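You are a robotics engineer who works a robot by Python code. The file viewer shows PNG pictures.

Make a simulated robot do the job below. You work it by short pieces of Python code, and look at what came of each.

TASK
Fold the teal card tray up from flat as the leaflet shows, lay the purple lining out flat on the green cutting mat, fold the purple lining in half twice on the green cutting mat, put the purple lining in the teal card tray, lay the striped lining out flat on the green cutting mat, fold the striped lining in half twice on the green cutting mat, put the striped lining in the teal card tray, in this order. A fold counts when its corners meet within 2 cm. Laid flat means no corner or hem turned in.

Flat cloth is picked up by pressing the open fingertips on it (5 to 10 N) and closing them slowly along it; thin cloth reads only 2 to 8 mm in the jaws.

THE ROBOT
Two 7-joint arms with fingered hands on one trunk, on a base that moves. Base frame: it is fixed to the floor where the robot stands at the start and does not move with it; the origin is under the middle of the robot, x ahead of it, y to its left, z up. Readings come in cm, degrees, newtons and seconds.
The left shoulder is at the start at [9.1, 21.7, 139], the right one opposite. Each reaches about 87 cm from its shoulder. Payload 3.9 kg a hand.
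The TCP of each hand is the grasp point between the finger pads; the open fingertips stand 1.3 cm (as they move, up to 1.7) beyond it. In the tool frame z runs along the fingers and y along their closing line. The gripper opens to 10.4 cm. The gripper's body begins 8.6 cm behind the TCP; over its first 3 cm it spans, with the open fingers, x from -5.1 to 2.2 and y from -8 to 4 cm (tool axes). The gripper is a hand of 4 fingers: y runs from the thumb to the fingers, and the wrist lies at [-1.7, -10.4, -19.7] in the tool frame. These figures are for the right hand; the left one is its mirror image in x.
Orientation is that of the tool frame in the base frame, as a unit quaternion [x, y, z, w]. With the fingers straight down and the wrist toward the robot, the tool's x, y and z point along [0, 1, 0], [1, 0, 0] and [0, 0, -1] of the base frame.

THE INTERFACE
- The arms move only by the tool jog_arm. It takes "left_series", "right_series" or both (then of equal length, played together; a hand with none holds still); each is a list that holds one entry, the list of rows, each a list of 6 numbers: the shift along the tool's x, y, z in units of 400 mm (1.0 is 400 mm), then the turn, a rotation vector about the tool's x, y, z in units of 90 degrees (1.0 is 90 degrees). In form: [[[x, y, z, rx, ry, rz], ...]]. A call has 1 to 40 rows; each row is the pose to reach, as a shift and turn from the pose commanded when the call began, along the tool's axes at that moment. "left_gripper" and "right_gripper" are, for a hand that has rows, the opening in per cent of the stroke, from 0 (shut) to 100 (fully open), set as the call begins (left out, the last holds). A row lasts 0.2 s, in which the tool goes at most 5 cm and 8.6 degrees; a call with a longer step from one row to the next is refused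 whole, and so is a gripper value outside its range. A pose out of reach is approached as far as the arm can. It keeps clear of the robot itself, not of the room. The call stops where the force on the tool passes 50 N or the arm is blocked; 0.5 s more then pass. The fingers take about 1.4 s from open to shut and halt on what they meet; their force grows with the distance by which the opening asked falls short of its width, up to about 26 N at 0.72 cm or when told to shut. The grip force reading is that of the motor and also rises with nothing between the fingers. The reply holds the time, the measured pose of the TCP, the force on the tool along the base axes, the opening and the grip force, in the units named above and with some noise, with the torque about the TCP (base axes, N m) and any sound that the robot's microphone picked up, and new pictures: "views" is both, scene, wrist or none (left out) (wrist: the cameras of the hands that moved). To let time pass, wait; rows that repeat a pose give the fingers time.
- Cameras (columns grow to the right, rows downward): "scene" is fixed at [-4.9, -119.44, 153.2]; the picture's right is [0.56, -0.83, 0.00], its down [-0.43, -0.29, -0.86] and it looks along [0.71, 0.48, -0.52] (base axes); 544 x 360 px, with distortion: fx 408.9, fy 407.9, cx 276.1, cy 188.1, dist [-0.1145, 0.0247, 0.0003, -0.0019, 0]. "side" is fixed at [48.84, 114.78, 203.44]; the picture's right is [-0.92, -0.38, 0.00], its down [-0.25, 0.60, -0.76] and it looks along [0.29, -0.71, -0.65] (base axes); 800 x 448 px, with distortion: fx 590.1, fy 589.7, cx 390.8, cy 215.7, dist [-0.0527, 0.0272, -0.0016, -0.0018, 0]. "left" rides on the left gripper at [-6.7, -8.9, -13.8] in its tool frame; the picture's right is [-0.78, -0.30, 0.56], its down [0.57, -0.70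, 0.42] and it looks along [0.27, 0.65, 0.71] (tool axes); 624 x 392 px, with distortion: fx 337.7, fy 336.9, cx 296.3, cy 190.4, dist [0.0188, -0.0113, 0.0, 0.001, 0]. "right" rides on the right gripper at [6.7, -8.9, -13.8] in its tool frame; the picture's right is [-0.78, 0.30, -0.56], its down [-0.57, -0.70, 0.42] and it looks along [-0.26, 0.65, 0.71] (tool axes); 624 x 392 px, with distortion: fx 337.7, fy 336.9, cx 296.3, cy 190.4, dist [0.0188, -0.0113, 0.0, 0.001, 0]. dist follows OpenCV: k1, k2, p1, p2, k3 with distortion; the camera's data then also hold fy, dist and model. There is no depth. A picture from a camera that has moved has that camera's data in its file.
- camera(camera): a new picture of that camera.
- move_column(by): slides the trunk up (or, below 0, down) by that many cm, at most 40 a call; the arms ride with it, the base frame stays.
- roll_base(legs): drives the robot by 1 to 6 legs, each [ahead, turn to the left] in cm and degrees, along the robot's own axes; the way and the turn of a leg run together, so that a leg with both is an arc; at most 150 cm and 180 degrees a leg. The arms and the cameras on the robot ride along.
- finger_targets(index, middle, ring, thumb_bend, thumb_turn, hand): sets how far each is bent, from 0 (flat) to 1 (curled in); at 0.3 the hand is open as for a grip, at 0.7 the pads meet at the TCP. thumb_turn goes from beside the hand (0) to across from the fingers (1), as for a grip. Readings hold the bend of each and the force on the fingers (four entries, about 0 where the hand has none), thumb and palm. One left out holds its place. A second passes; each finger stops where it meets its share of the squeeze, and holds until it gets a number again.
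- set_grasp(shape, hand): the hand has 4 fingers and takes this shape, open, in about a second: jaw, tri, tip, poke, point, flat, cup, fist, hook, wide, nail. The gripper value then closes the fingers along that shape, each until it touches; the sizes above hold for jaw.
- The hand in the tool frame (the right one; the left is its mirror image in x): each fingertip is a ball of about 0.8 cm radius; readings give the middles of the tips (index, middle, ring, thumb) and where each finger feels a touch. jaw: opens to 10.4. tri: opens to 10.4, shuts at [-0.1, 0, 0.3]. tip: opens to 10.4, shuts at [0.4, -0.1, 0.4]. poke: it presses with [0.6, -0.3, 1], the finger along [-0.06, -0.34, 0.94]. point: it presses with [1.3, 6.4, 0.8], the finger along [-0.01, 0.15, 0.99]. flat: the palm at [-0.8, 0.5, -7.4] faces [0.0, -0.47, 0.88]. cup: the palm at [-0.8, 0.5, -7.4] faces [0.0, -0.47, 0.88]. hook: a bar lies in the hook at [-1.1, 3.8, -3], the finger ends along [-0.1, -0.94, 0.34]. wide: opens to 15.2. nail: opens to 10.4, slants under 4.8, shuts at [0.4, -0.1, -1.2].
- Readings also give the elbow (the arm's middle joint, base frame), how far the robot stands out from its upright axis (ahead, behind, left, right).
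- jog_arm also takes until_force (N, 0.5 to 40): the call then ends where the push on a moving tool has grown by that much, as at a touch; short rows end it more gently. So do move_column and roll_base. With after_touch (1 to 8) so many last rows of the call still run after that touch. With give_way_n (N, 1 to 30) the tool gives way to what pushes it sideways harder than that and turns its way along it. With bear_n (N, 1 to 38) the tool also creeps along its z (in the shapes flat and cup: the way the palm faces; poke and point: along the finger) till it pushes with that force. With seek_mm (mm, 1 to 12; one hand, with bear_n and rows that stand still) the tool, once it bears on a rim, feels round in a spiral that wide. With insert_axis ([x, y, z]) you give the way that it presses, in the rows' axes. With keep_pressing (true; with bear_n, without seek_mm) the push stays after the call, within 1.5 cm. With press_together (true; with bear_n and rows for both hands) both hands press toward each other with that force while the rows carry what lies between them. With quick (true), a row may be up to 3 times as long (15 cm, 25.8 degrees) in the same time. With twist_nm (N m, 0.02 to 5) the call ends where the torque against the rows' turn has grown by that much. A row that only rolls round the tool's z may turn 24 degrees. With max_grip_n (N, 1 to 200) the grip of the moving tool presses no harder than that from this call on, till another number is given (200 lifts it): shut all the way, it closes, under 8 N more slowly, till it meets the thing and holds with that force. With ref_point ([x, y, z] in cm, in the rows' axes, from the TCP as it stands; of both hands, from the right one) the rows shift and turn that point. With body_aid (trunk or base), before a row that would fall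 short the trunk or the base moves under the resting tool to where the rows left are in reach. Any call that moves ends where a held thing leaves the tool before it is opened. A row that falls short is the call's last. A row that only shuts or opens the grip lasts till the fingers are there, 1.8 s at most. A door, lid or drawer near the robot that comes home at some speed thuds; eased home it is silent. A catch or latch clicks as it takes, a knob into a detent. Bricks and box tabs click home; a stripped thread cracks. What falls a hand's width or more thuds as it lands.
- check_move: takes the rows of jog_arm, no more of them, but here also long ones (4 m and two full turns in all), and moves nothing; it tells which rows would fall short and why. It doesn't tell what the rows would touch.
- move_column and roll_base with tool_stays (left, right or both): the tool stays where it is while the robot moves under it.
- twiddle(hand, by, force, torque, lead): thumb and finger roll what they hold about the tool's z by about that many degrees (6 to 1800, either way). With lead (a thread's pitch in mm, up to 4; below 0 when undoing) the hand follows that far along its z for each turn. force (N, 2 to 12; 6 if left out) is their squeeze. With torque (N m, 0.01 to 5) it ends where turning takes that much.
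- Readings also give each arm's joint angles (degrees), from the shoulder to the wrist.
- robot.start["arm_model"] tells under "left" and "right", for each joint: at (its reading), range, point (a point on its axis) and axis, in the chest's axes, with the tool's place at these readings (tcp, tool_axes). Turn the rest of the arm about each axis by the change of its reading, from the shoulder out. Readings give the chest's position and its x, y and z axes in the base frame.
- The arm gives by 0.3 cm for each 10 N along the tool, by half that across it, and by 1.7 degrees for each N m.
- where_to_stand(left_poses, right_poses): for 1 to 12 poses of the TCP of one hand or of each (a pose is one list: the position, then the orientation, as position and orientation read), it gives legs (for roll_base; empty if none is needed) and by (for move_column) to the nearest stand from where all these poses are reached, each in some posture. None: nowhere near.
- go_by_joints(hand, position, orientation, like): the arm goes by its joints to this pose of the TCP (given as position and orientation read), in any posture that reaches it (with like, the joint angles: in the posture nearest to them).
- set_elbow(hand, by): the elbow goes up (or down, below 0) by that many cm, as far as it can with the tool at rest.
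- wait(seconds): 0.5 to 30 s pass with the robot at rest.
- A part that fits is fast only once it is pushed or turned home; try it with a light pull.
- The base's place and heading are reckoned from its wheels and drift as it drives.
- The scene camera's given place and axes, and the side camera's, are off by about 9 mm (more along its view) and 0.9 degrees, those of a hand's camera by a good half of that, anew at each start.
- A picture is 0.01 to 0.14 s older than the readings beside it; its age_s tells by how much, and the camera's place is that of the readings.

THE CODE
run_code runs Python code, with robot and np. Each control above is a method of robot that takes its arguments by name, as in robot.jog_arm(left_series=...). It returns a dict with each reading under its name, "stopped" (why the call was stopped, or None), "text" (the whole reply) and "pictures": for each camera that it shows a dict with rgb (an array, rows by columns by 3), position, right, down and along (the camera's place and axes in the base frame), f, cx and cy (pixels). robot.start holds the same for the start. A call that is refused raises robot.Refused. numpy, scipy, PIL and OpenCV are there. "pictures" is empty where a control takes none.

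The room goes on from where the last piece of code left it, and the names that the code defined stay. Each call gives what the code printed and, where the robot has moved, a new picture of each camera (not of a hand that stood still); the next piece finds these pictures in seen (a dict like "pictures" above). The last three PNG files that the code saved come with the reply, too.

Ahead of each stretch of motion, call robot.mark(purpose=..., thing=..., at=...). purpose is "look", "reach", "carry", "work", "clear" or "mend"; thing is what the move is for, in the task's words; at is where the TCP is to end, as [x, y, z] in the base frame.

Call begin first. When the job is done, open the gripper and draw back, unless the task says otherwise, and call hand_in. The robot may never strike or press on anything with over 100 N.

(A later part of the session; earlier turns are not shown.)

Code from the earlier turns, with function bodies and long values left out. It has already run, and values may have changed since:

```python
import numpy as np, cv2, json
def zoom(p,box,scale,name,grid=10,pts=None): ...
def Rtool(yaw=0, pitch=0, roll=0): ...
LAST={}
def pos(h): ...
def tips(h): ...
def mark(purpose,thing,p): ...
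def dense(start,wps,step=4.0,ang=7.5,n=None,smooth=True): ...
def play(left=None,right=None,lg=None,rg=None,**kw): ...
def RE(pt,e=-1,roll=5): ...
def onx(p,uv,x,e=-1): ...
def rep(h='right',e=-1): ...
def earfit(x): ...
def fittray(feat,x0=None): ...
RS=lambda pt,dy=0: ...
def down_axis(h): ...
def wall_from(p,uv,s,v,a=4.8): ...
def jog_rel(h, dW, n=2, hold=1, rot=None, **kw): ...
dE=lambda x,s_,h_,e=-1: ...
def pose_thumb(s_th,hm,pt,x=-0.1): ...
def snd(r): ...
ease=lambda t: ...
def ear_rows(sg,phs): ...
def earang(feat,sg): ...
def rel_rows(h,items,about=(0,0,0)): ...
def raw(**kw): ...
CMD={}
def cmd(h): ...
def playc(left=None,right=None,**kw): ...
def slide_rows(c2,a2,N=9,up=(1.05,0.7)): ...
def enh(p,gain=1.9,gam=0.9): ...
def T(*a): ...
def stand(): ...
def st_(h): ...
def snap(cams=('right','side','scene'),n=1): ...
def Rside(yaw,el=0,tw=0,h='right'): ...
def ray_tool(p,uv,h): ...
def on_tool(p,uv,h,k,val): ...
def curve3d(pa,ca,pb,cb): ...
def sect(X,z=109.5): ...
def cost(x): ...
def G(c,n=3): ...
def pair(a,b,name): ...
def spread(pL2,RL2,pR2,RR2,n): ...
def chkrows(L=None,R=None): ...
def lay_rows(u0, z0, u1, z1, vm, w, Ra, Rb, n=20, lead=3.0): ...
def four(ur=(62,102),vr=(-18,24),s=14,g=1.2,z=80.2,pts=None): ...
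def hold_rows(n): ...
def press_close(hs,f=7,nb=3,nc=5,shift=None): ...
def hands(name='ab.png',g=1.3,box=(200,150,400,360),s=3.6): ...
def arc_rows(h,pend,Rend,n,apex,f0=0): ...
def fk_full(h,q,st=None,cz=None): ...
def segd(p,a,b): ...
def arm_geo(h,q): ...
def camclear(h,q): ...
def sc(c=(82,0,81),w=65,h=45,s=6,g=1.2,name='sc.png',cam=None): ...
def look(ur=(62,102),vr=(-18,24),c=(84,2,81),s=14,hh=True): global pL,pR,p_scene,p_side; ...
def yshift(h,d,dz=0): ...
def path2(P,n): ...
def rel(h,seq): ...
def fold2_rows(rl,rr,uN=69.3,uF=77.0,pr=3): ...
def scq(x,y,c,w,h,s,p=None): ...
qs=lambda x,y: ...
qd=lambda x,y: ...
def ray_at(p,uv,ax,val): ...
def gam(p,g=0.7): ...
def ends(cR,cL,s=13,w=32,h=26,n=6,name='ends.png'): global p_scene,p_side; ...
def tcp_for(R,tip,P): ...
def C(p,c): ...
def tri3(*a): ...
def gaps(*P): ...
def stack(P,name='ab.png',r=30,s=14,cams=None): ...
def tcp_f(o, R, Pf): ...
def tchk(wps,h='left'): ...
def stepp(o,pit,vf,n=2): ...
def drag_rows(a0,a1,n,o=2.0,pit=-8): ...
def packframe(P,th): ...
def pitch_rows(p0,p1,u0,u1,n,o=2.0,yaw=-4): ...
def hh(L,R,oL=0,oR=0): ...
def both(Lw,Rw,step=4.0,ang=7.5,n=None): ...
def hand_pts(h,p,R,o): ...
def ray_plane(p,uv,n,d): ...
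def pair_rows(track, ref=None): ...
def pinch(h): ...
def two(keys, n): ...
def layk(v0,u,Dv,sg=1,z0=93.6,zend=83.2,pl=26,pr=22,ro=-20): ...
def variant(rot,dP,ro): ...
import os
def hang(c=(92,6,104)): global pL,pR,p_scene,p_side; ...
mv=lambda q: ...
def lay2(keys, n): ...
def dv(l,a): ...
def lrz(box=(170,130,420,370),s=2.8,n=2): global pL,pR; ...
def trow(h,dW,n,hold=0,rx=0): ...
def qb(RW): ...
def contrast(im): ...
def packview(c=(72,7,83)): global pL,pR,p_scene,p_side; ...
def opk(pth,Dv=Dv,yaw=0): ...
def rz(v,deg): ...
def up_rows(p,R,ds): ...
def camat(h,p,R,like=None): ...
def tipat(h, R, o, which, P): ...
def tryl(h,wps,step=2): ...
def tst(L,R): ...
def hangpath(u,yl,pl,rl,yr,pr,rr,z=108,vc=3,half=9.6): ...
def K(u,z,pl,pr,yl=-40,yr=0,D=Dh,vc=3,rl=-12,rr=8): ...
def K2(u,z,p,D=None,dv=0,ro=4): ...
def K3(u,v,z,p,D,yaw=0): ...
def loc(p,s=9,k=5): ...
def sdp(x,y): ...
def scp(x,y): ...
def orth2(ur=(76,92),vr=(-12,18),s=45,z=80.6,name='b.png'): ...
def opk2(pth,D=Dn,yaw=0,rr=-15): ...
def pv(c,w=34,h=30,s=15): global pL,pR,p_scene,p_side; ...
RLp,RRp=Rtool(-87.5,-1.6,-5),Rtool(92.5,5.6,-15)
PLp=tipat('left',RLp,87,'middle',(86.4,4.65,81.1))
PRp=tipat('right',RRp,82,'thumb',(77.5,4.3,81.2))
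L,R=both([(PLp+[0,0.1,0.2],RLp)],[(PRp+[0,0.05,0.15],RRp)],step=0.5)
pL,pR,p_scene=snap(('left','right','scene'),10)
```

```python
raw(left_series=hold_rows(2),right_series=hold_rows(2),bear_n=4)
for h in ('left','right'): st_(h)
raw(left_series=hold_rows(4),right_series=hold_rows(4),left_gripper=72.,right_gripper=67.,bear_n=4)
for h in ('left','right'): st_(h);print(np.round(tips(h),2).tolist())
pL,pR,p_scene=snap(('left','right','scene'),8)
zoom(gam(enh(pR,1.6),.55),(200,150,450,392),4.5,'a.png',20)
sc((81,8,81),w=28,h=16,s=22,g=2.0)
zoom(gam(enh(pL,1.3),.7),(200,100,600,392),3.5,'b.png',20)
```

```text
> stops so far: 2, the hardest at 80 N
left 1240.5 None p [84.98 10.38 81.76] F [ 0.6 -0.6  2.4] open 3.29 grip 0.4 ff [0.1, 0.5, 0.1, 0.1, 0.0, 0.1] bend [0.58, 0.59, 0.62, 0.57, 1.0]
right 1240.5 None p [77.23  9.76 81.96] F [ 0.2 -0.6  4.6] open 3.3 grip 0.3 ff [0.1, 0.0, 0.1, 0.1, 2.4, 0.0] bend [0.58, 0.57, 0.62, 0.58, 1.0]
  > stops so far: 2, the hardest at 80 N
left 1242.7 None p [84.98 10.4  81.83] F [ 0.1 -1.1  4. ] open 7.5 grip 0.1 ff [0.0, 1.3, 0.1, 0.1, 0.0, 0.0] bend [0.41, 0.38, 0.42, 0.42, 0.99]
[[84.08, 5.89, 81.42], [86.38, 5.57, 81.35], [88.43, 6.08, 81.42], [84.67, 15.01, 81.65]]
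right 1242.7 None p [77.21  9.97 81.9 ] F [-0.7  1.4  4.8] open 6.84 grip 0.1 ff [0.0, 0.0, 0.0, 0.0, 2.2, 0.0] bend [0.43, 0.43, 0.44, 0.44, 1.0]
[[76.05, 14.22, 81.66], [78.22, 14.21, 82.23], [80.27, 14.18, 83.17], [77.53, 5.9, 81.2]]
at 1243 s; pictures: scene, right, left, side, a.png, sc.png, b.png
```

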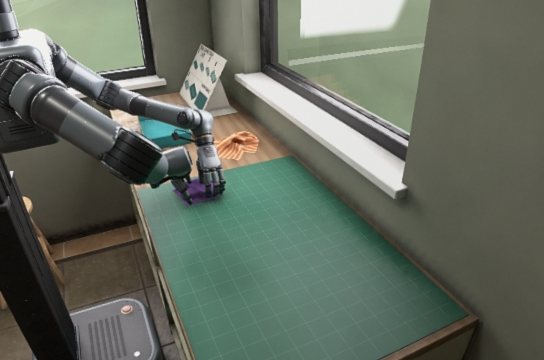

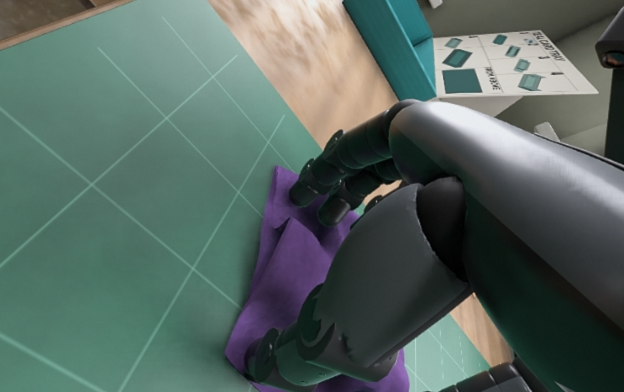

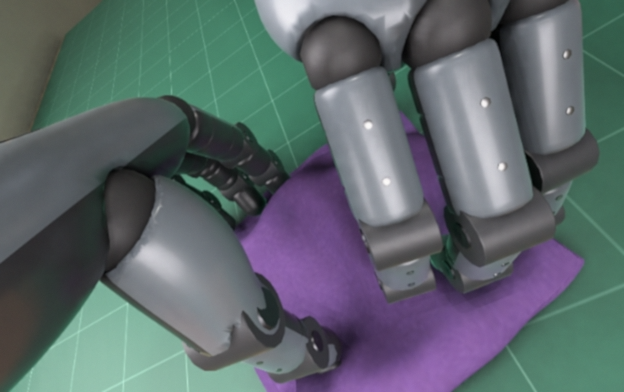

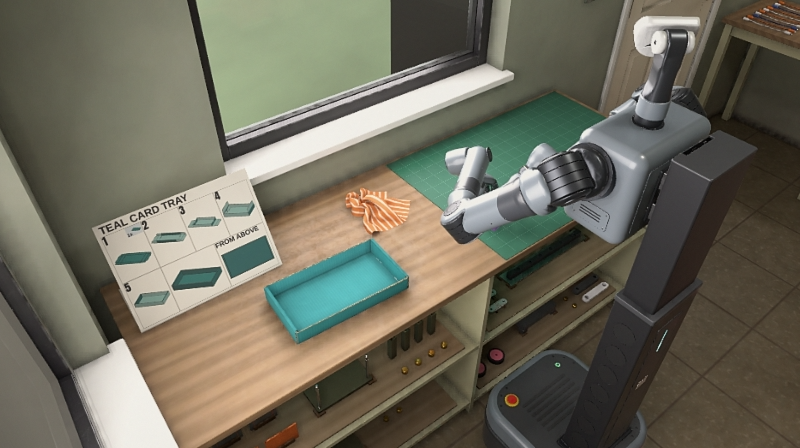

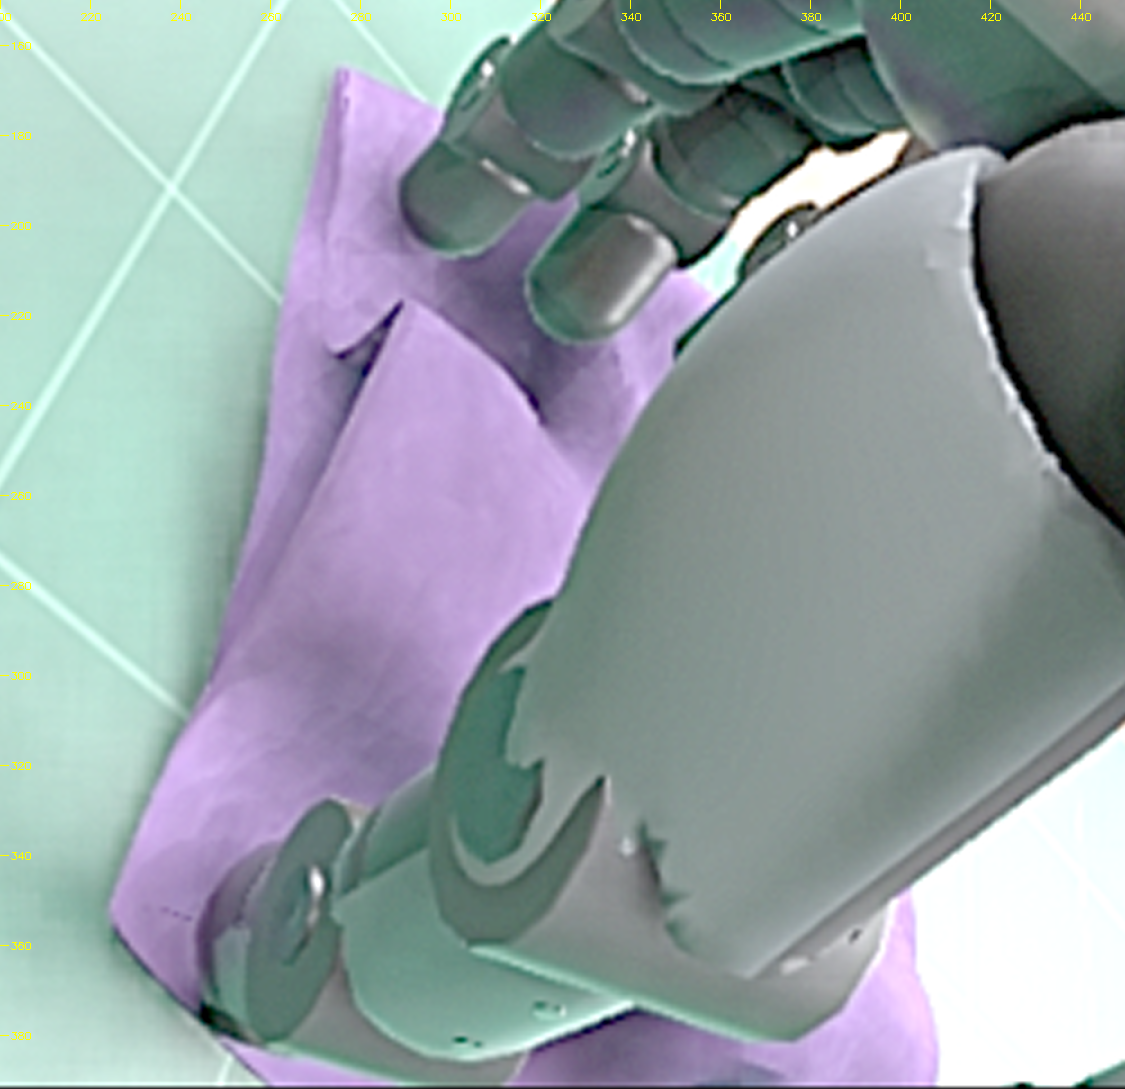

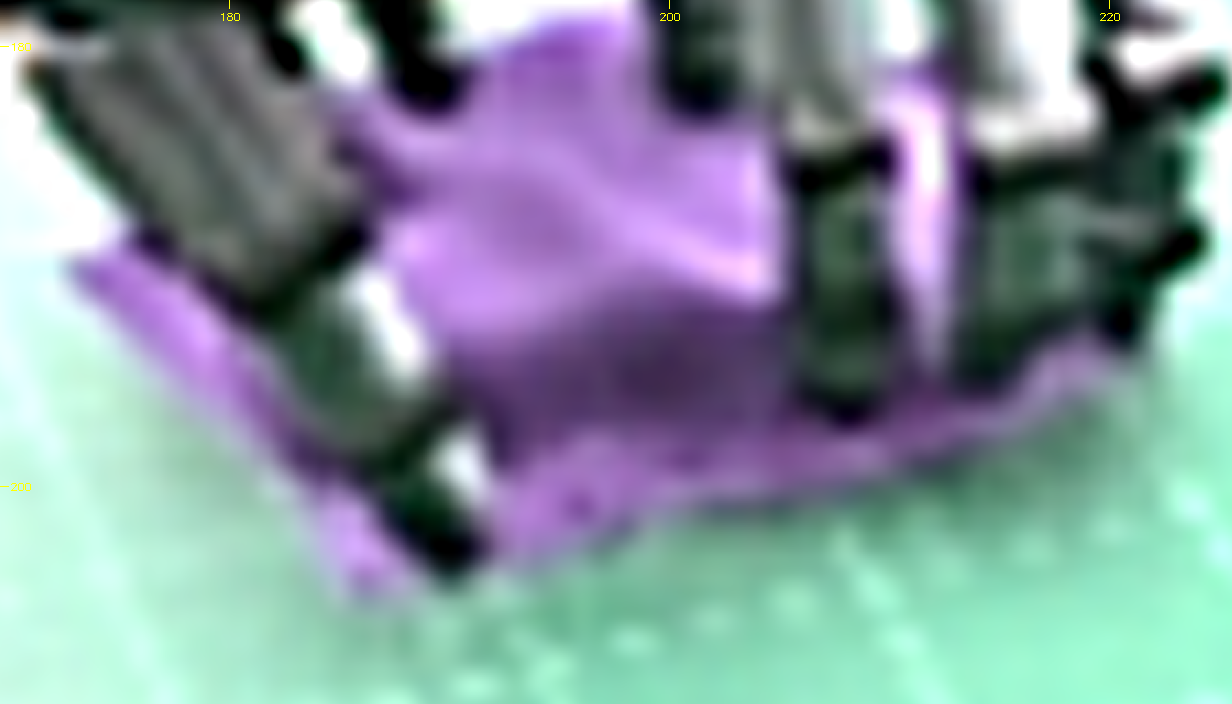

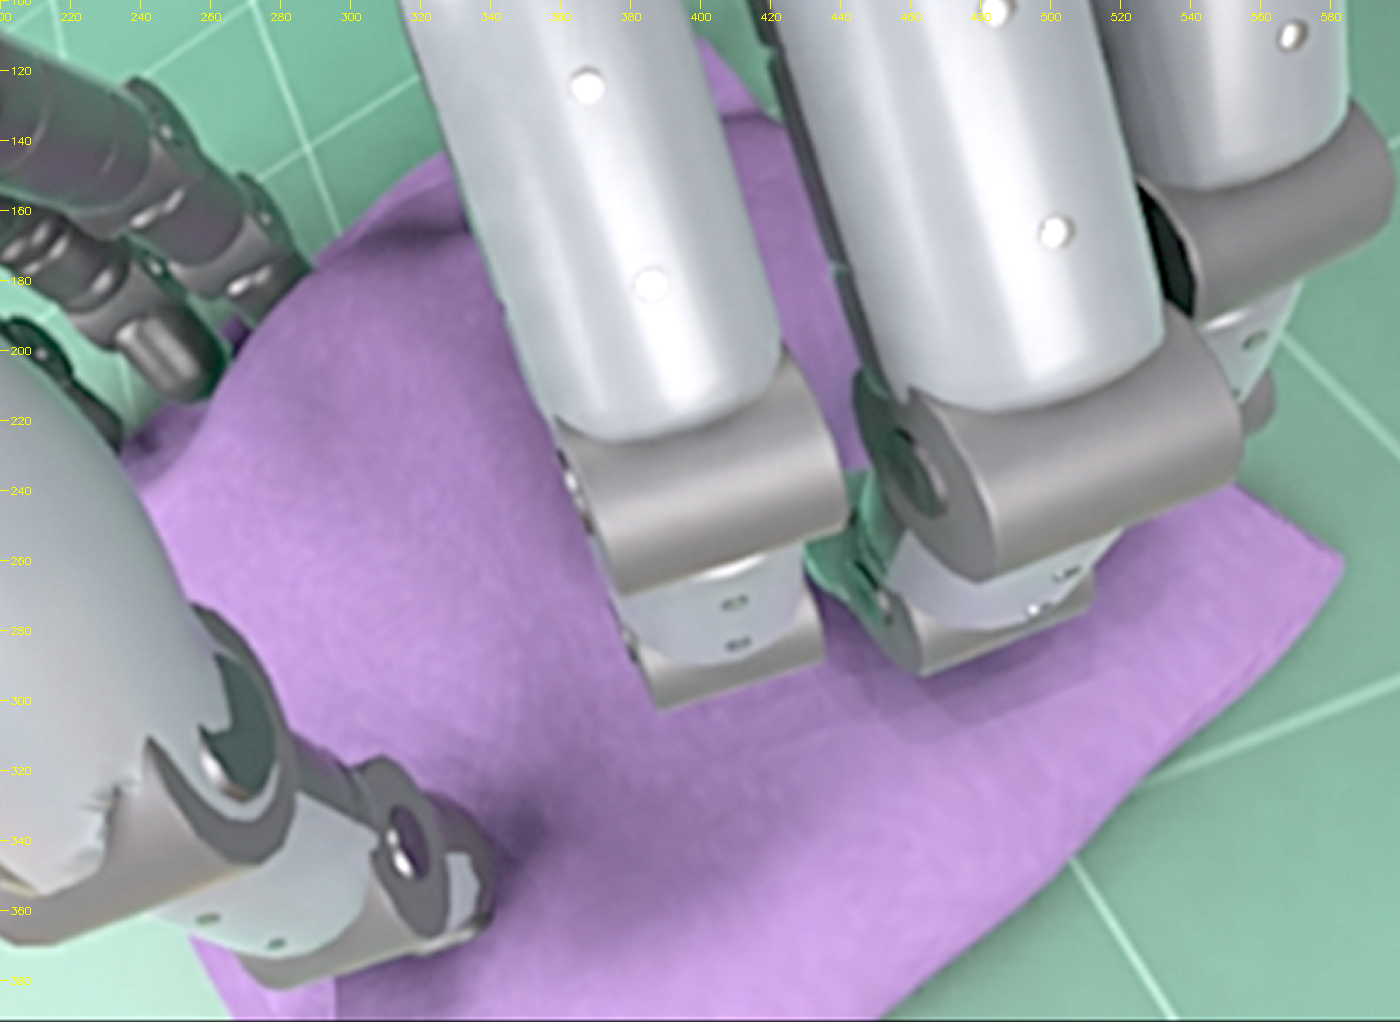

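```python
CMD['left']=CMD['right']=None
pl,pr=pos('left'),pos('right')
mark('clear','purple lining',(81.5,11,89))
L,R=both([(pl+[0,0,1.2],RLp),(pl+[0.3,0.3,3.5],RLp),((87,12.5,89),Rtool(-90,5,-2))],[(pr+[0,0,1.2],RRp),(pr+[-0.3,0,3.5],RRp),((76,10,89),Rtool(90,-3,-15))],step=1.3)
assert chkrows(L,R);r=play(L,R)
if r['stopped']:
    CMD['left']=CMD['right']=None
    L,R=both([((87,12.5,89),Rtool(-90,5,-2))],[((76,10,89),Rtool(90,-3,-15))],step=1.5);play(L,R)
pv((81,9,81),w=30,h=22,s=18)
zoom(gam(enh(pL,1.2),.75),(280,130,600,392),4.4,'b.png',20)
```

```text
> stops so far: 2, the hardest at 80 N
at 1245 s; pictures: scene, right, left, side, sc.png, lr.png, b.png
```

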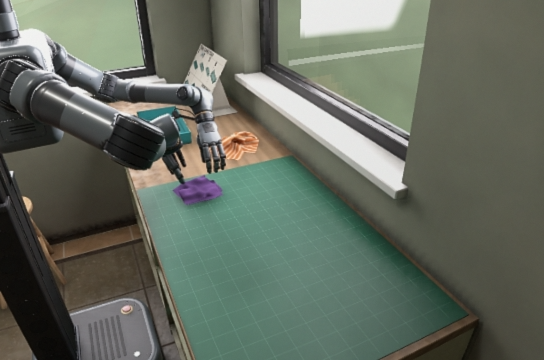

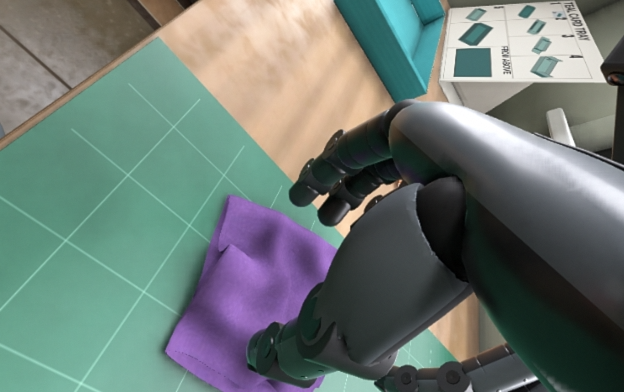

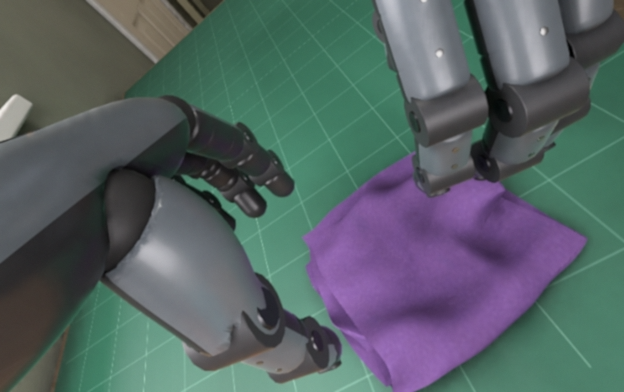

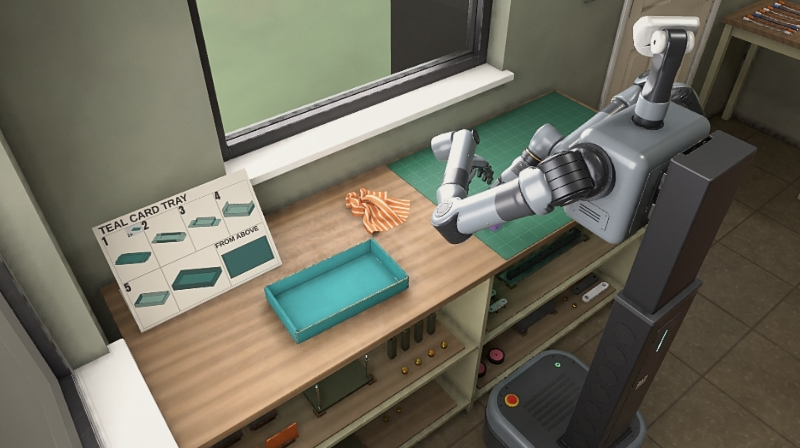

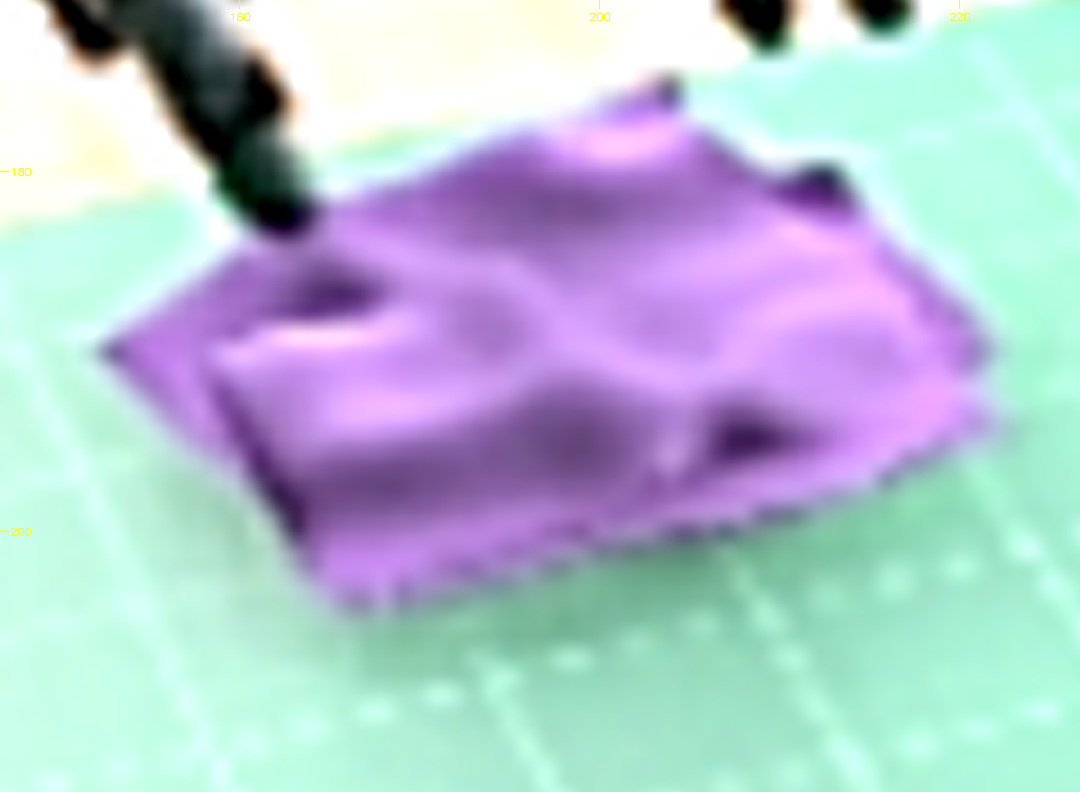

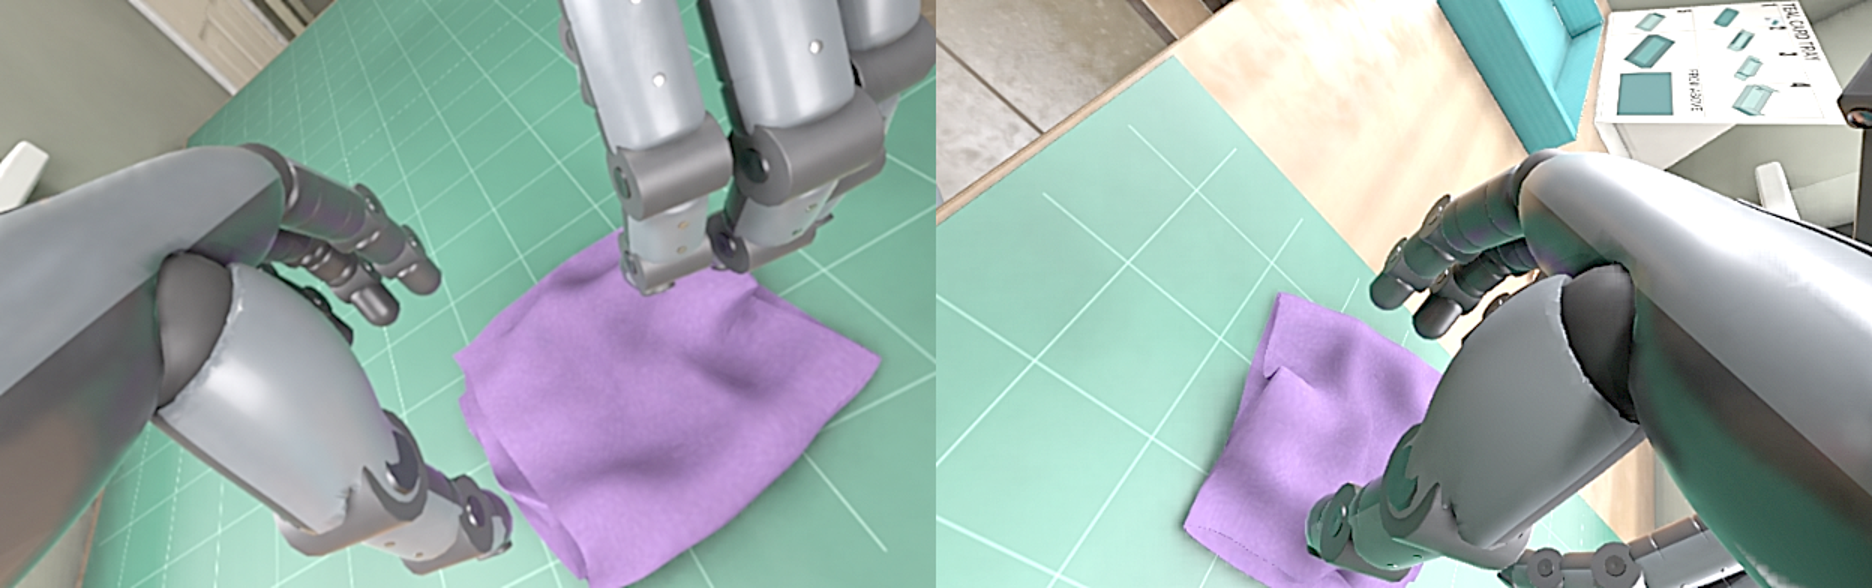

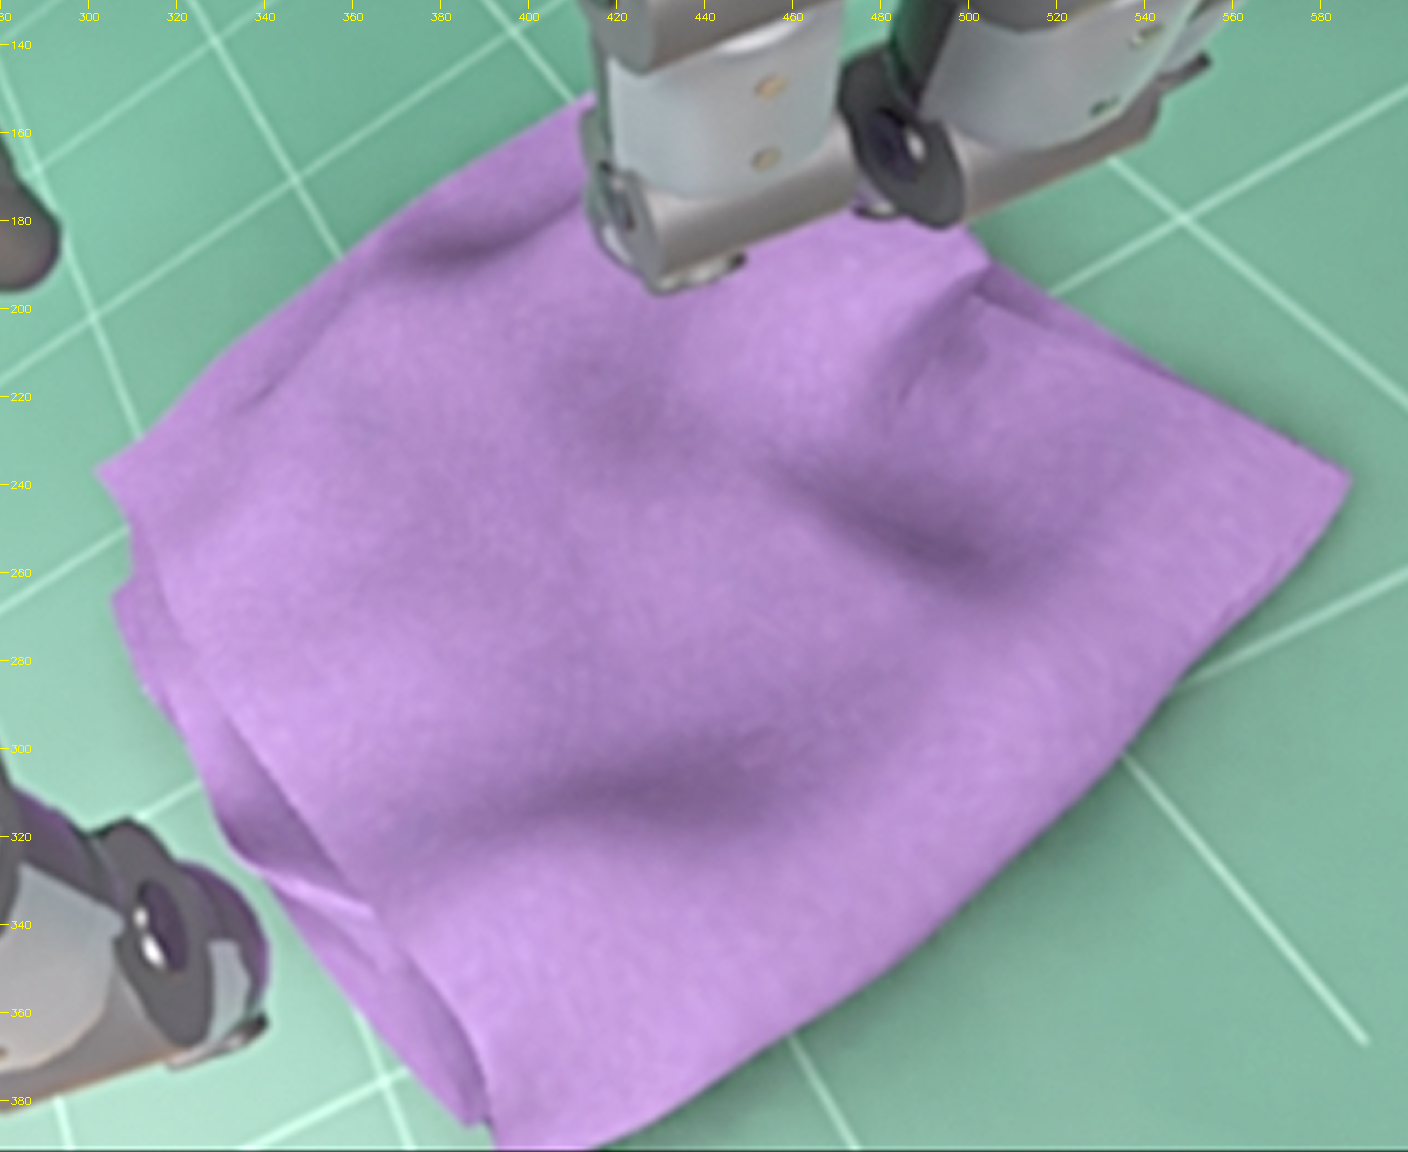

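```python
pL,pR,p_scene=snap(('left','right','scene'),16)
zoom(gam(enh(pL,1.2),.75),(285,205,375,335),10,'a_.png',10)
zoom(loc(pL,4,10),(285,205,375,335),10,'b_.png',10);pair('a_.png','b_.png','b.png');os.remove('a_.png');os.remove('b_.png')
c=(215,189);zoom(enh(p_scene,1.5),(203,176,229,202),40,'sc.png',2)
for n,uv,zs in (('top',(302,237),(80.4,80.8,81.2,81.6)),('lower',(305.5,266),(80.3,80.6,81))):
    print(n,[ray_at(pL,uv,2,z).tolist() for z in zs])
print(T((pL,(302,237)),(p_scene,(222.5,194))),T((pL,(305.5,266)),(p_scene,(222.3,190))))
```

```text
top [[89.0, 5.4, 80.4], [88.9, 5.7, 80.8], [88.7, 6.0, 81.2], [88.6, 6.4, 81.6]]
lower [[89.6, 8.0, 80.3], [89.5, 8.2, 80.6], [89.3, 8.5, 81.0]]
(array([88.9,  5.4, 80.3]), array([[ 1.7, -0.5],
       [ 0.4, -0.2]])) (array([89.6,  7.9, 80.2]), array([[ 0.5, -0.2],
       [ 0.1, -0.1]]))
at 1245 s; pictures: b.png, sc.png
```

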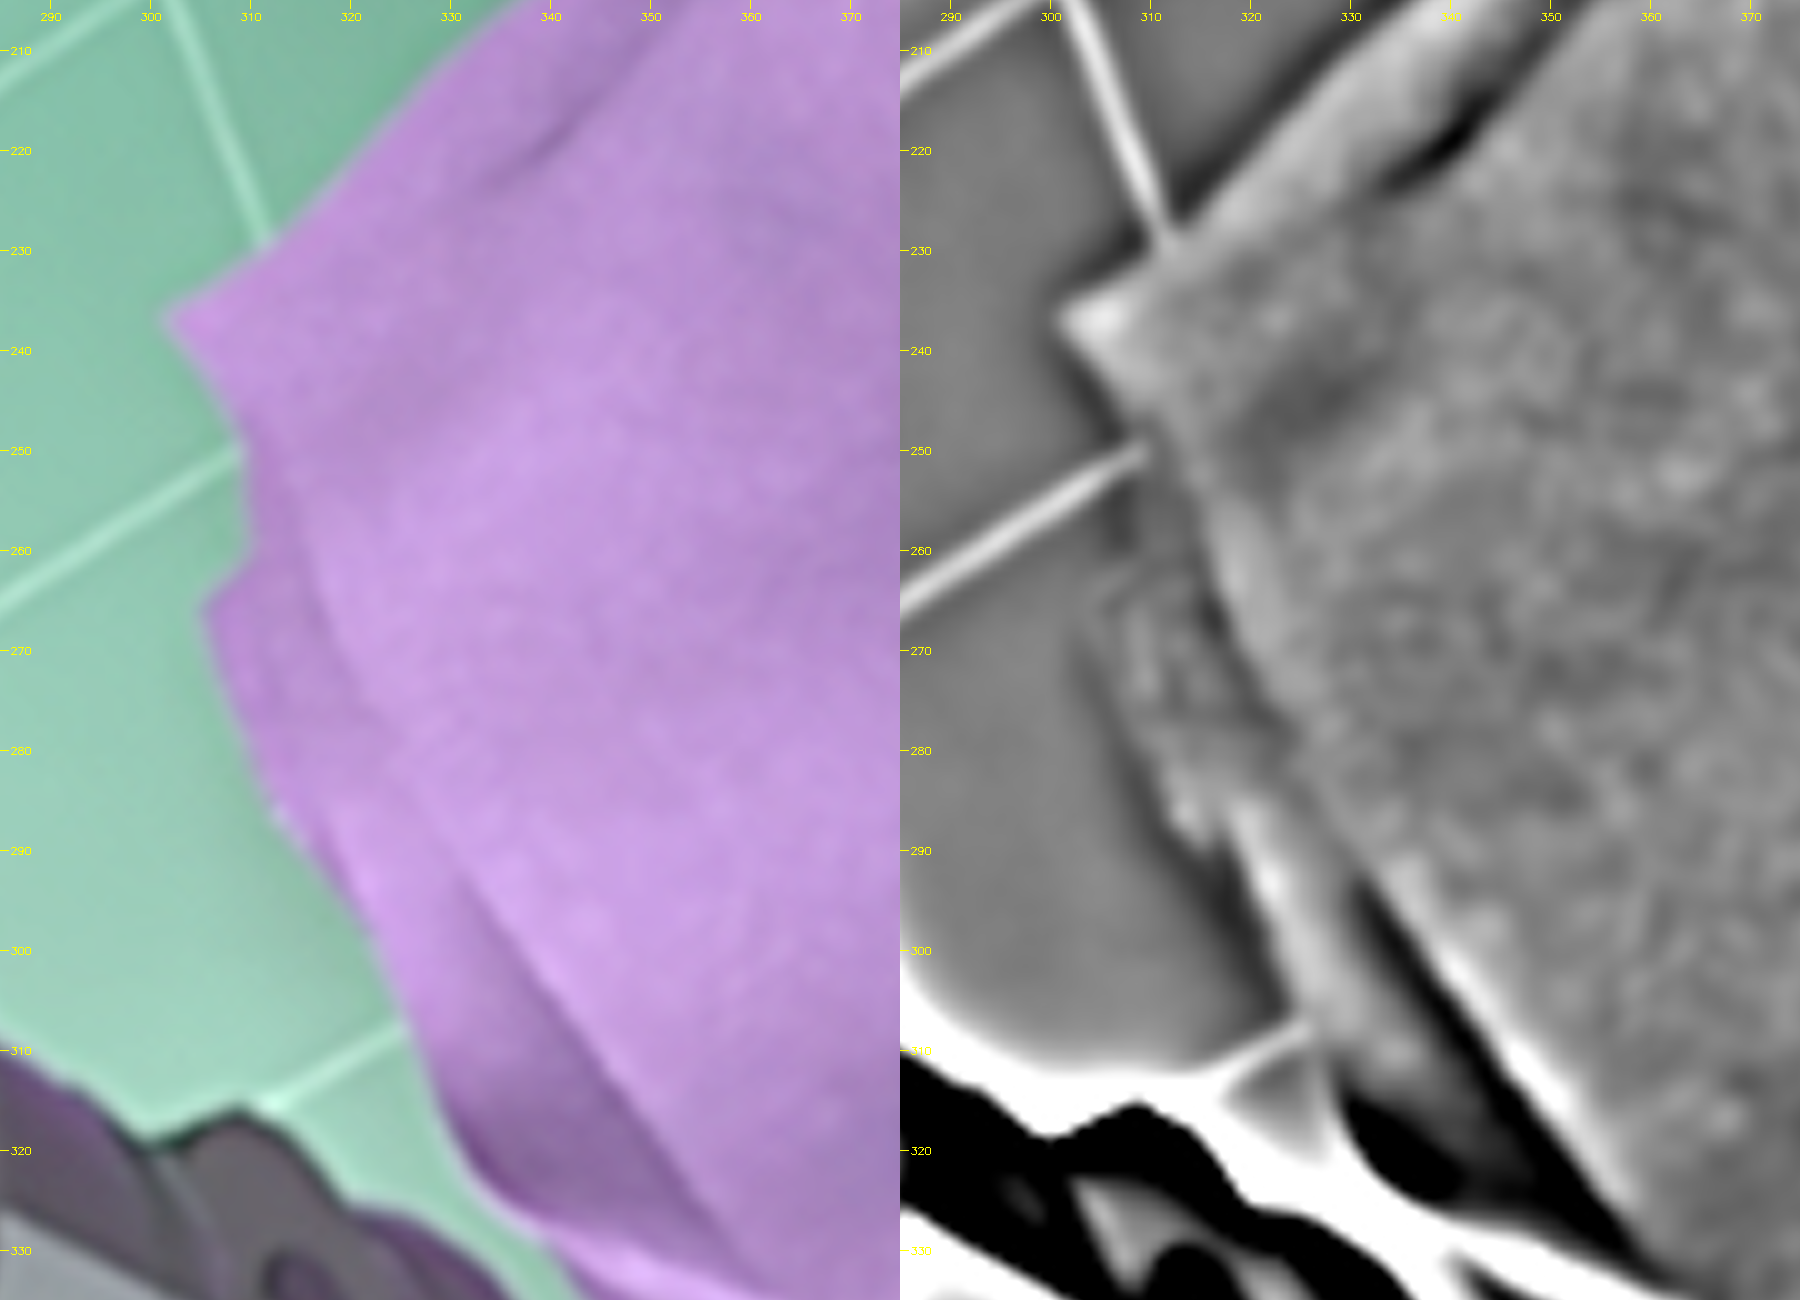

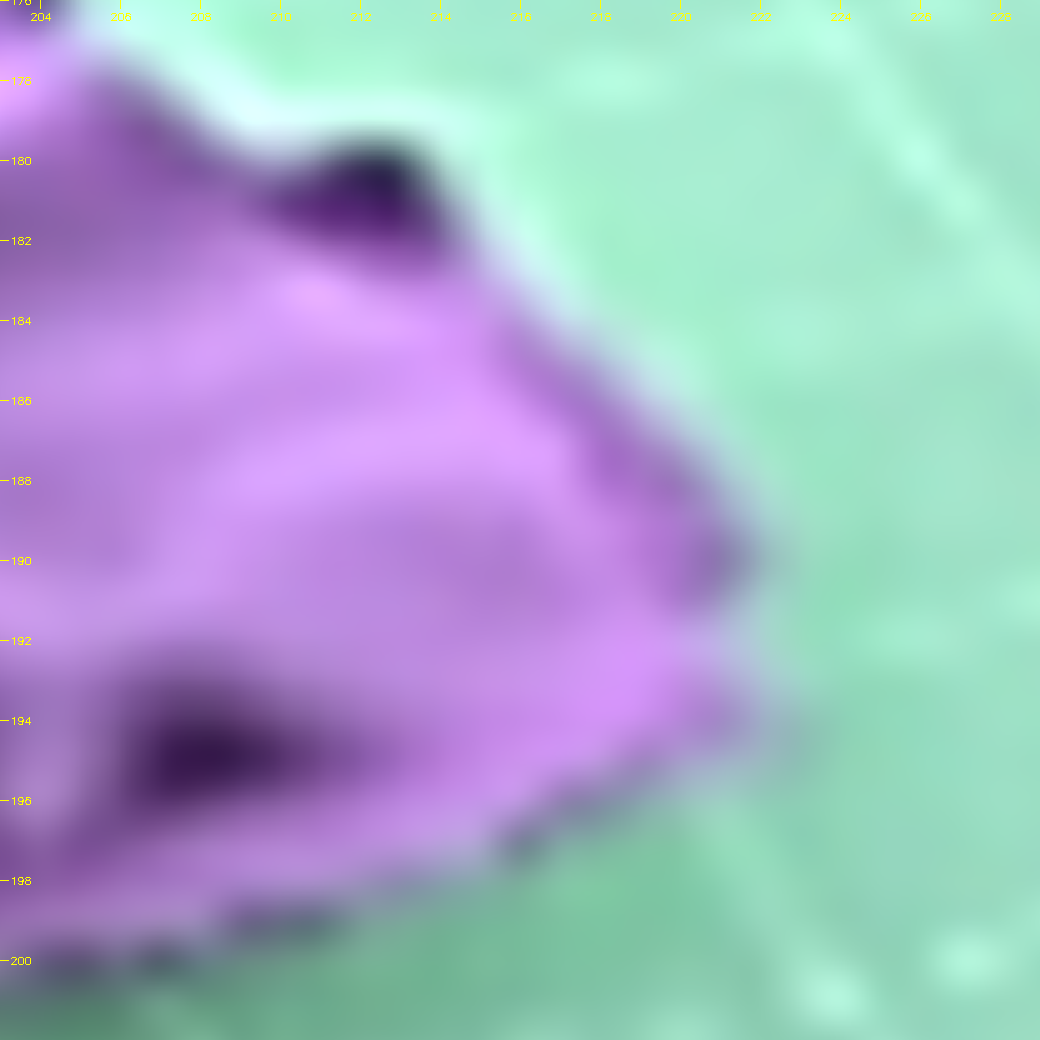

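```python
four((70,93),(0,23),30,z=80.6)
zoom(gam(enh(pR,1.6),.6),(150,180,330,392),5.5,'a.png',10)
print('near top',T((pR,(166,351)),(p_scene,(186,204.5))),'nose near',T((pR,(230,195)),(pL,(587,239))),'tent',T((pR,(229,245)),(pL,(504,190))))
```

```text
near top (array([76.2,  4.7, 80.3]), array([[-3.2, -1. ],
       [ 0.5, -0.4]])) nose near (array([74.4, 15.9, 80.5]), array([[-0.8, -2.9],
       [-5.8,  0.1]])) tent (array([75.7, 11.9, 81.9]), array([[-1. , -2.6],
       [-3.9,  0.1]]))
at 1245 s; pictures: four.png, a.png
```

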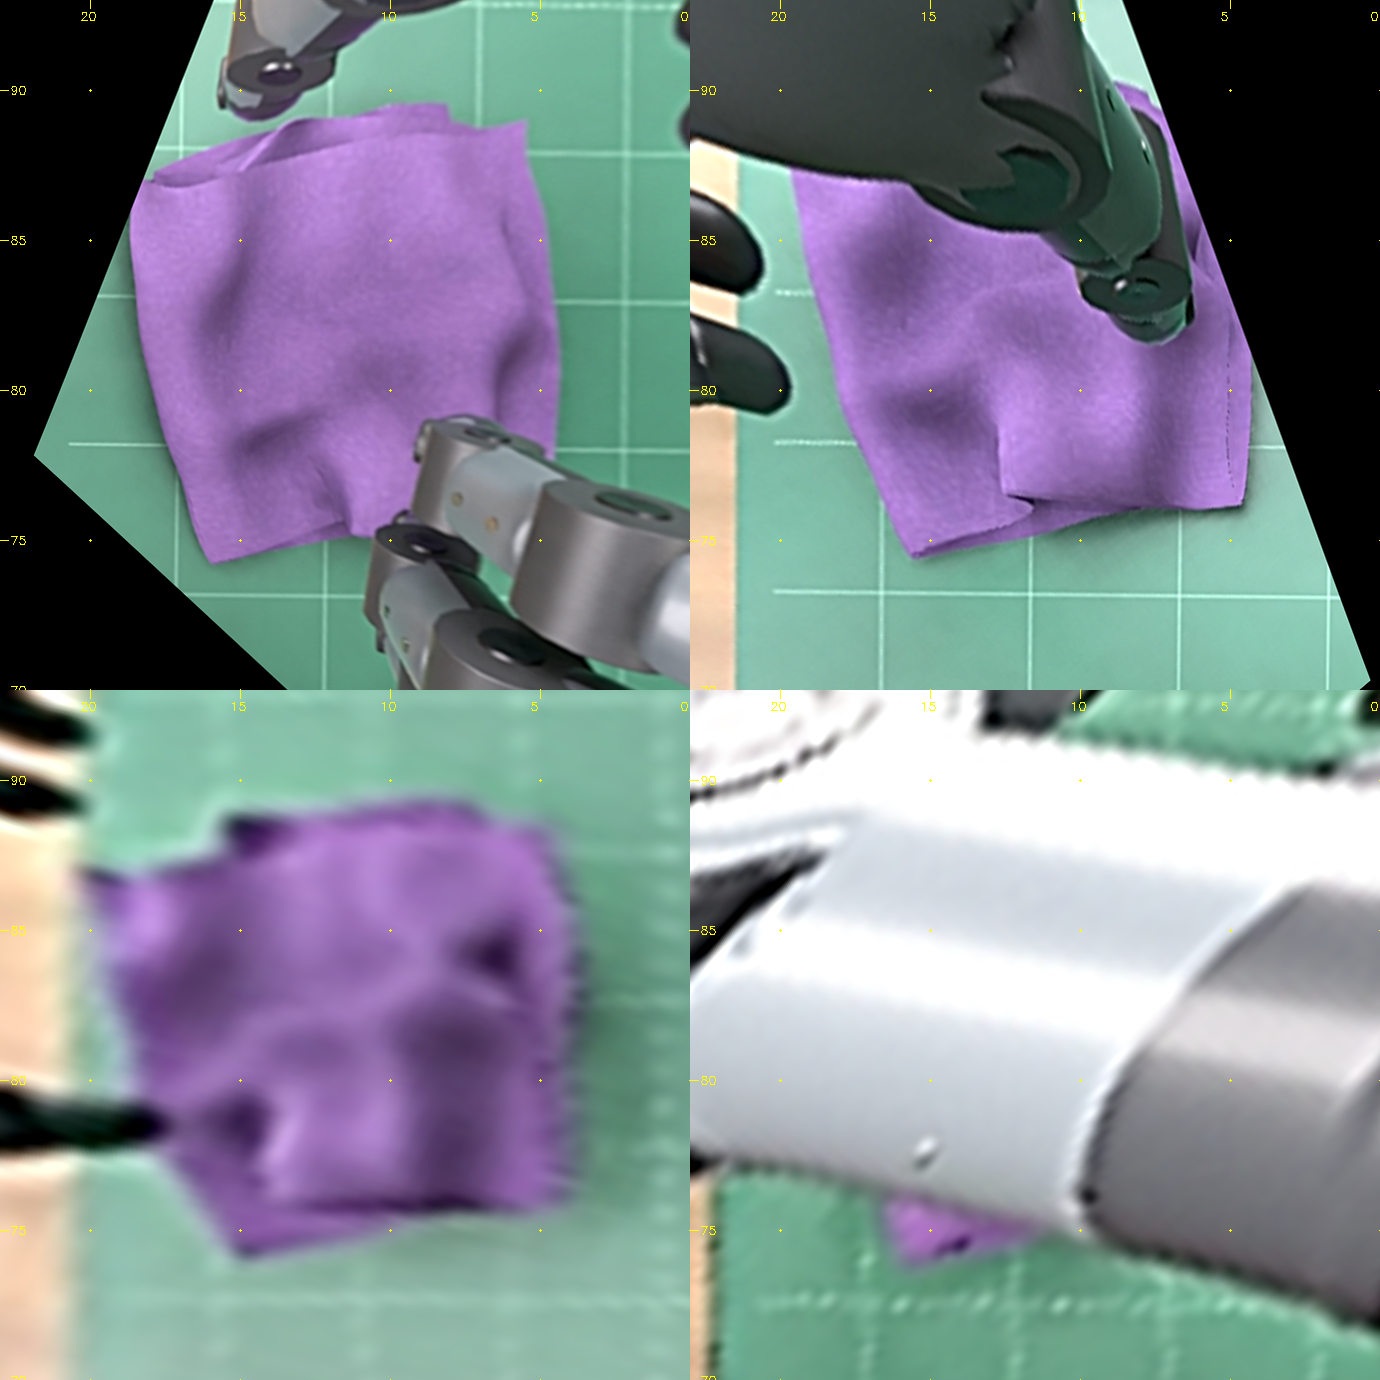

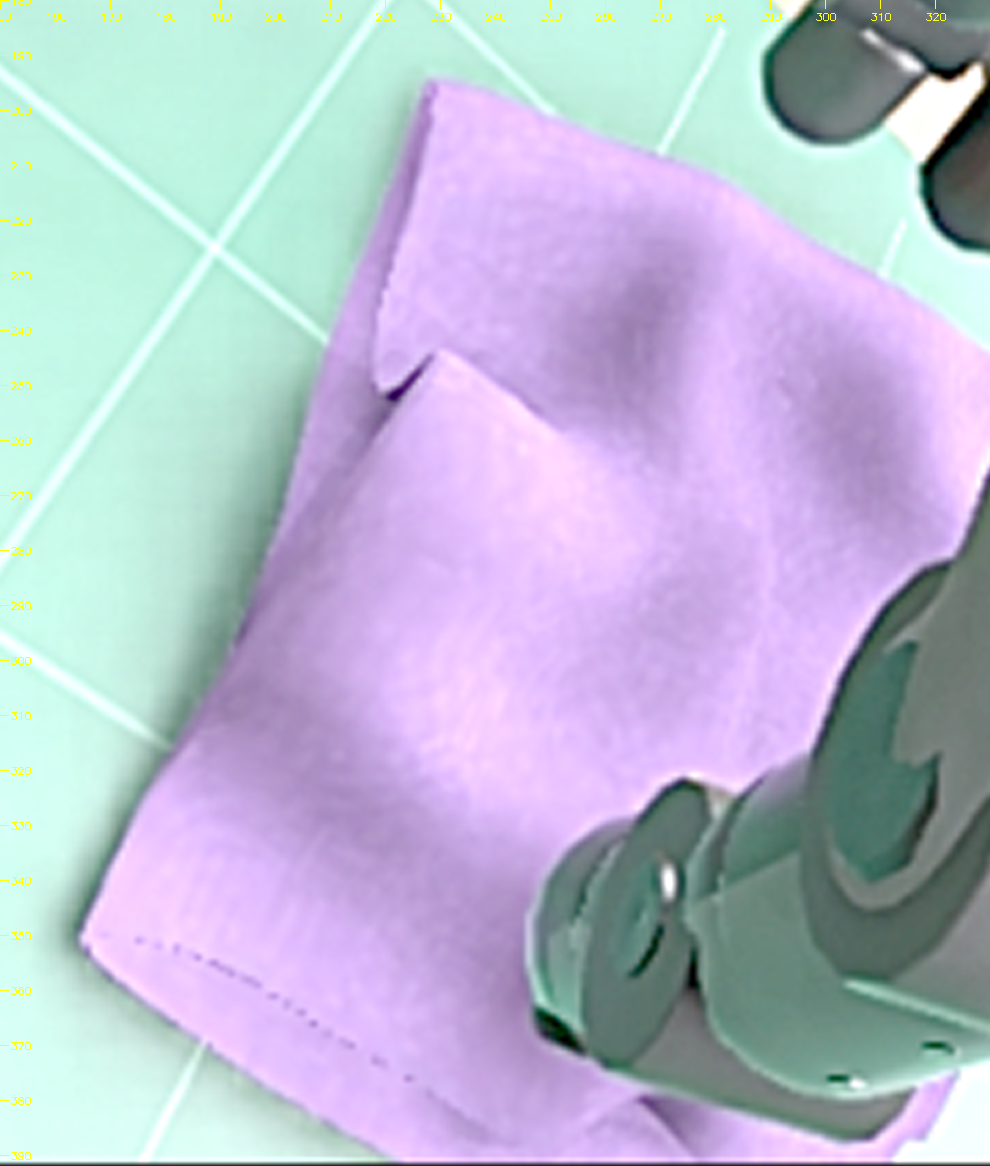

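```python
RLf=Rtool(-84,-1.0,-5)
PLf=tipat('left',RLf,100,'middle',(86.0,3.8,81.2))
print(PLf)
L=dense(cmd('left'),[(PLf+[0.3,0.2,3.5],RLf),(PLf+[0,0,0.5],RLf)],step=1.0)
R=dense(cmd('right'),[((75,7.5,88.5),Rtool(90,2,-15))],n=len(L))
print(len(L),len(R),min(hh(L,R,10.4,7)));assert chkrows(L,R) and min(hh(L,R,10.4,7))[0]>0.9
mark('mend','purple lining',PLf)
play(L,None,100) if min(hh(L,[cmd('right')]*len(L),10.4,7))[0]>1 else play(L,R,100)
raw(left_series=hold_rows(3),bear_n=3)
st_('left');print(np.round(tips('left'),2).tolist())
pv((81,9,81),w=30,h=22,s=18)
```

```text
[84.3186867   9.64674256 81.79898834]
9 9 (1.7, 38, 19)
  > stops so far: 2, the hardest at 80 N
  > stops so far: 2, the hardest at 80 N
left 1248.5 None p [84.26  9.7  81.84] F [-0.1  0.2 -0.7] open 9.61 grip 0.2 ff [0.1, 0.0, 0.0, 0.0, 0.0, 0.1] bend [0.3, 0.3, 0.3, 0.36, 0.98]
[[83.64, 3.73, 81.66], [85.88, 3.87, 81.31], [88.34, 4.07, 81.47], [83.63, 15.68, 81.82]]
at 1266 s; pictures: scene, right, left, side, sc.png, lr.png
```

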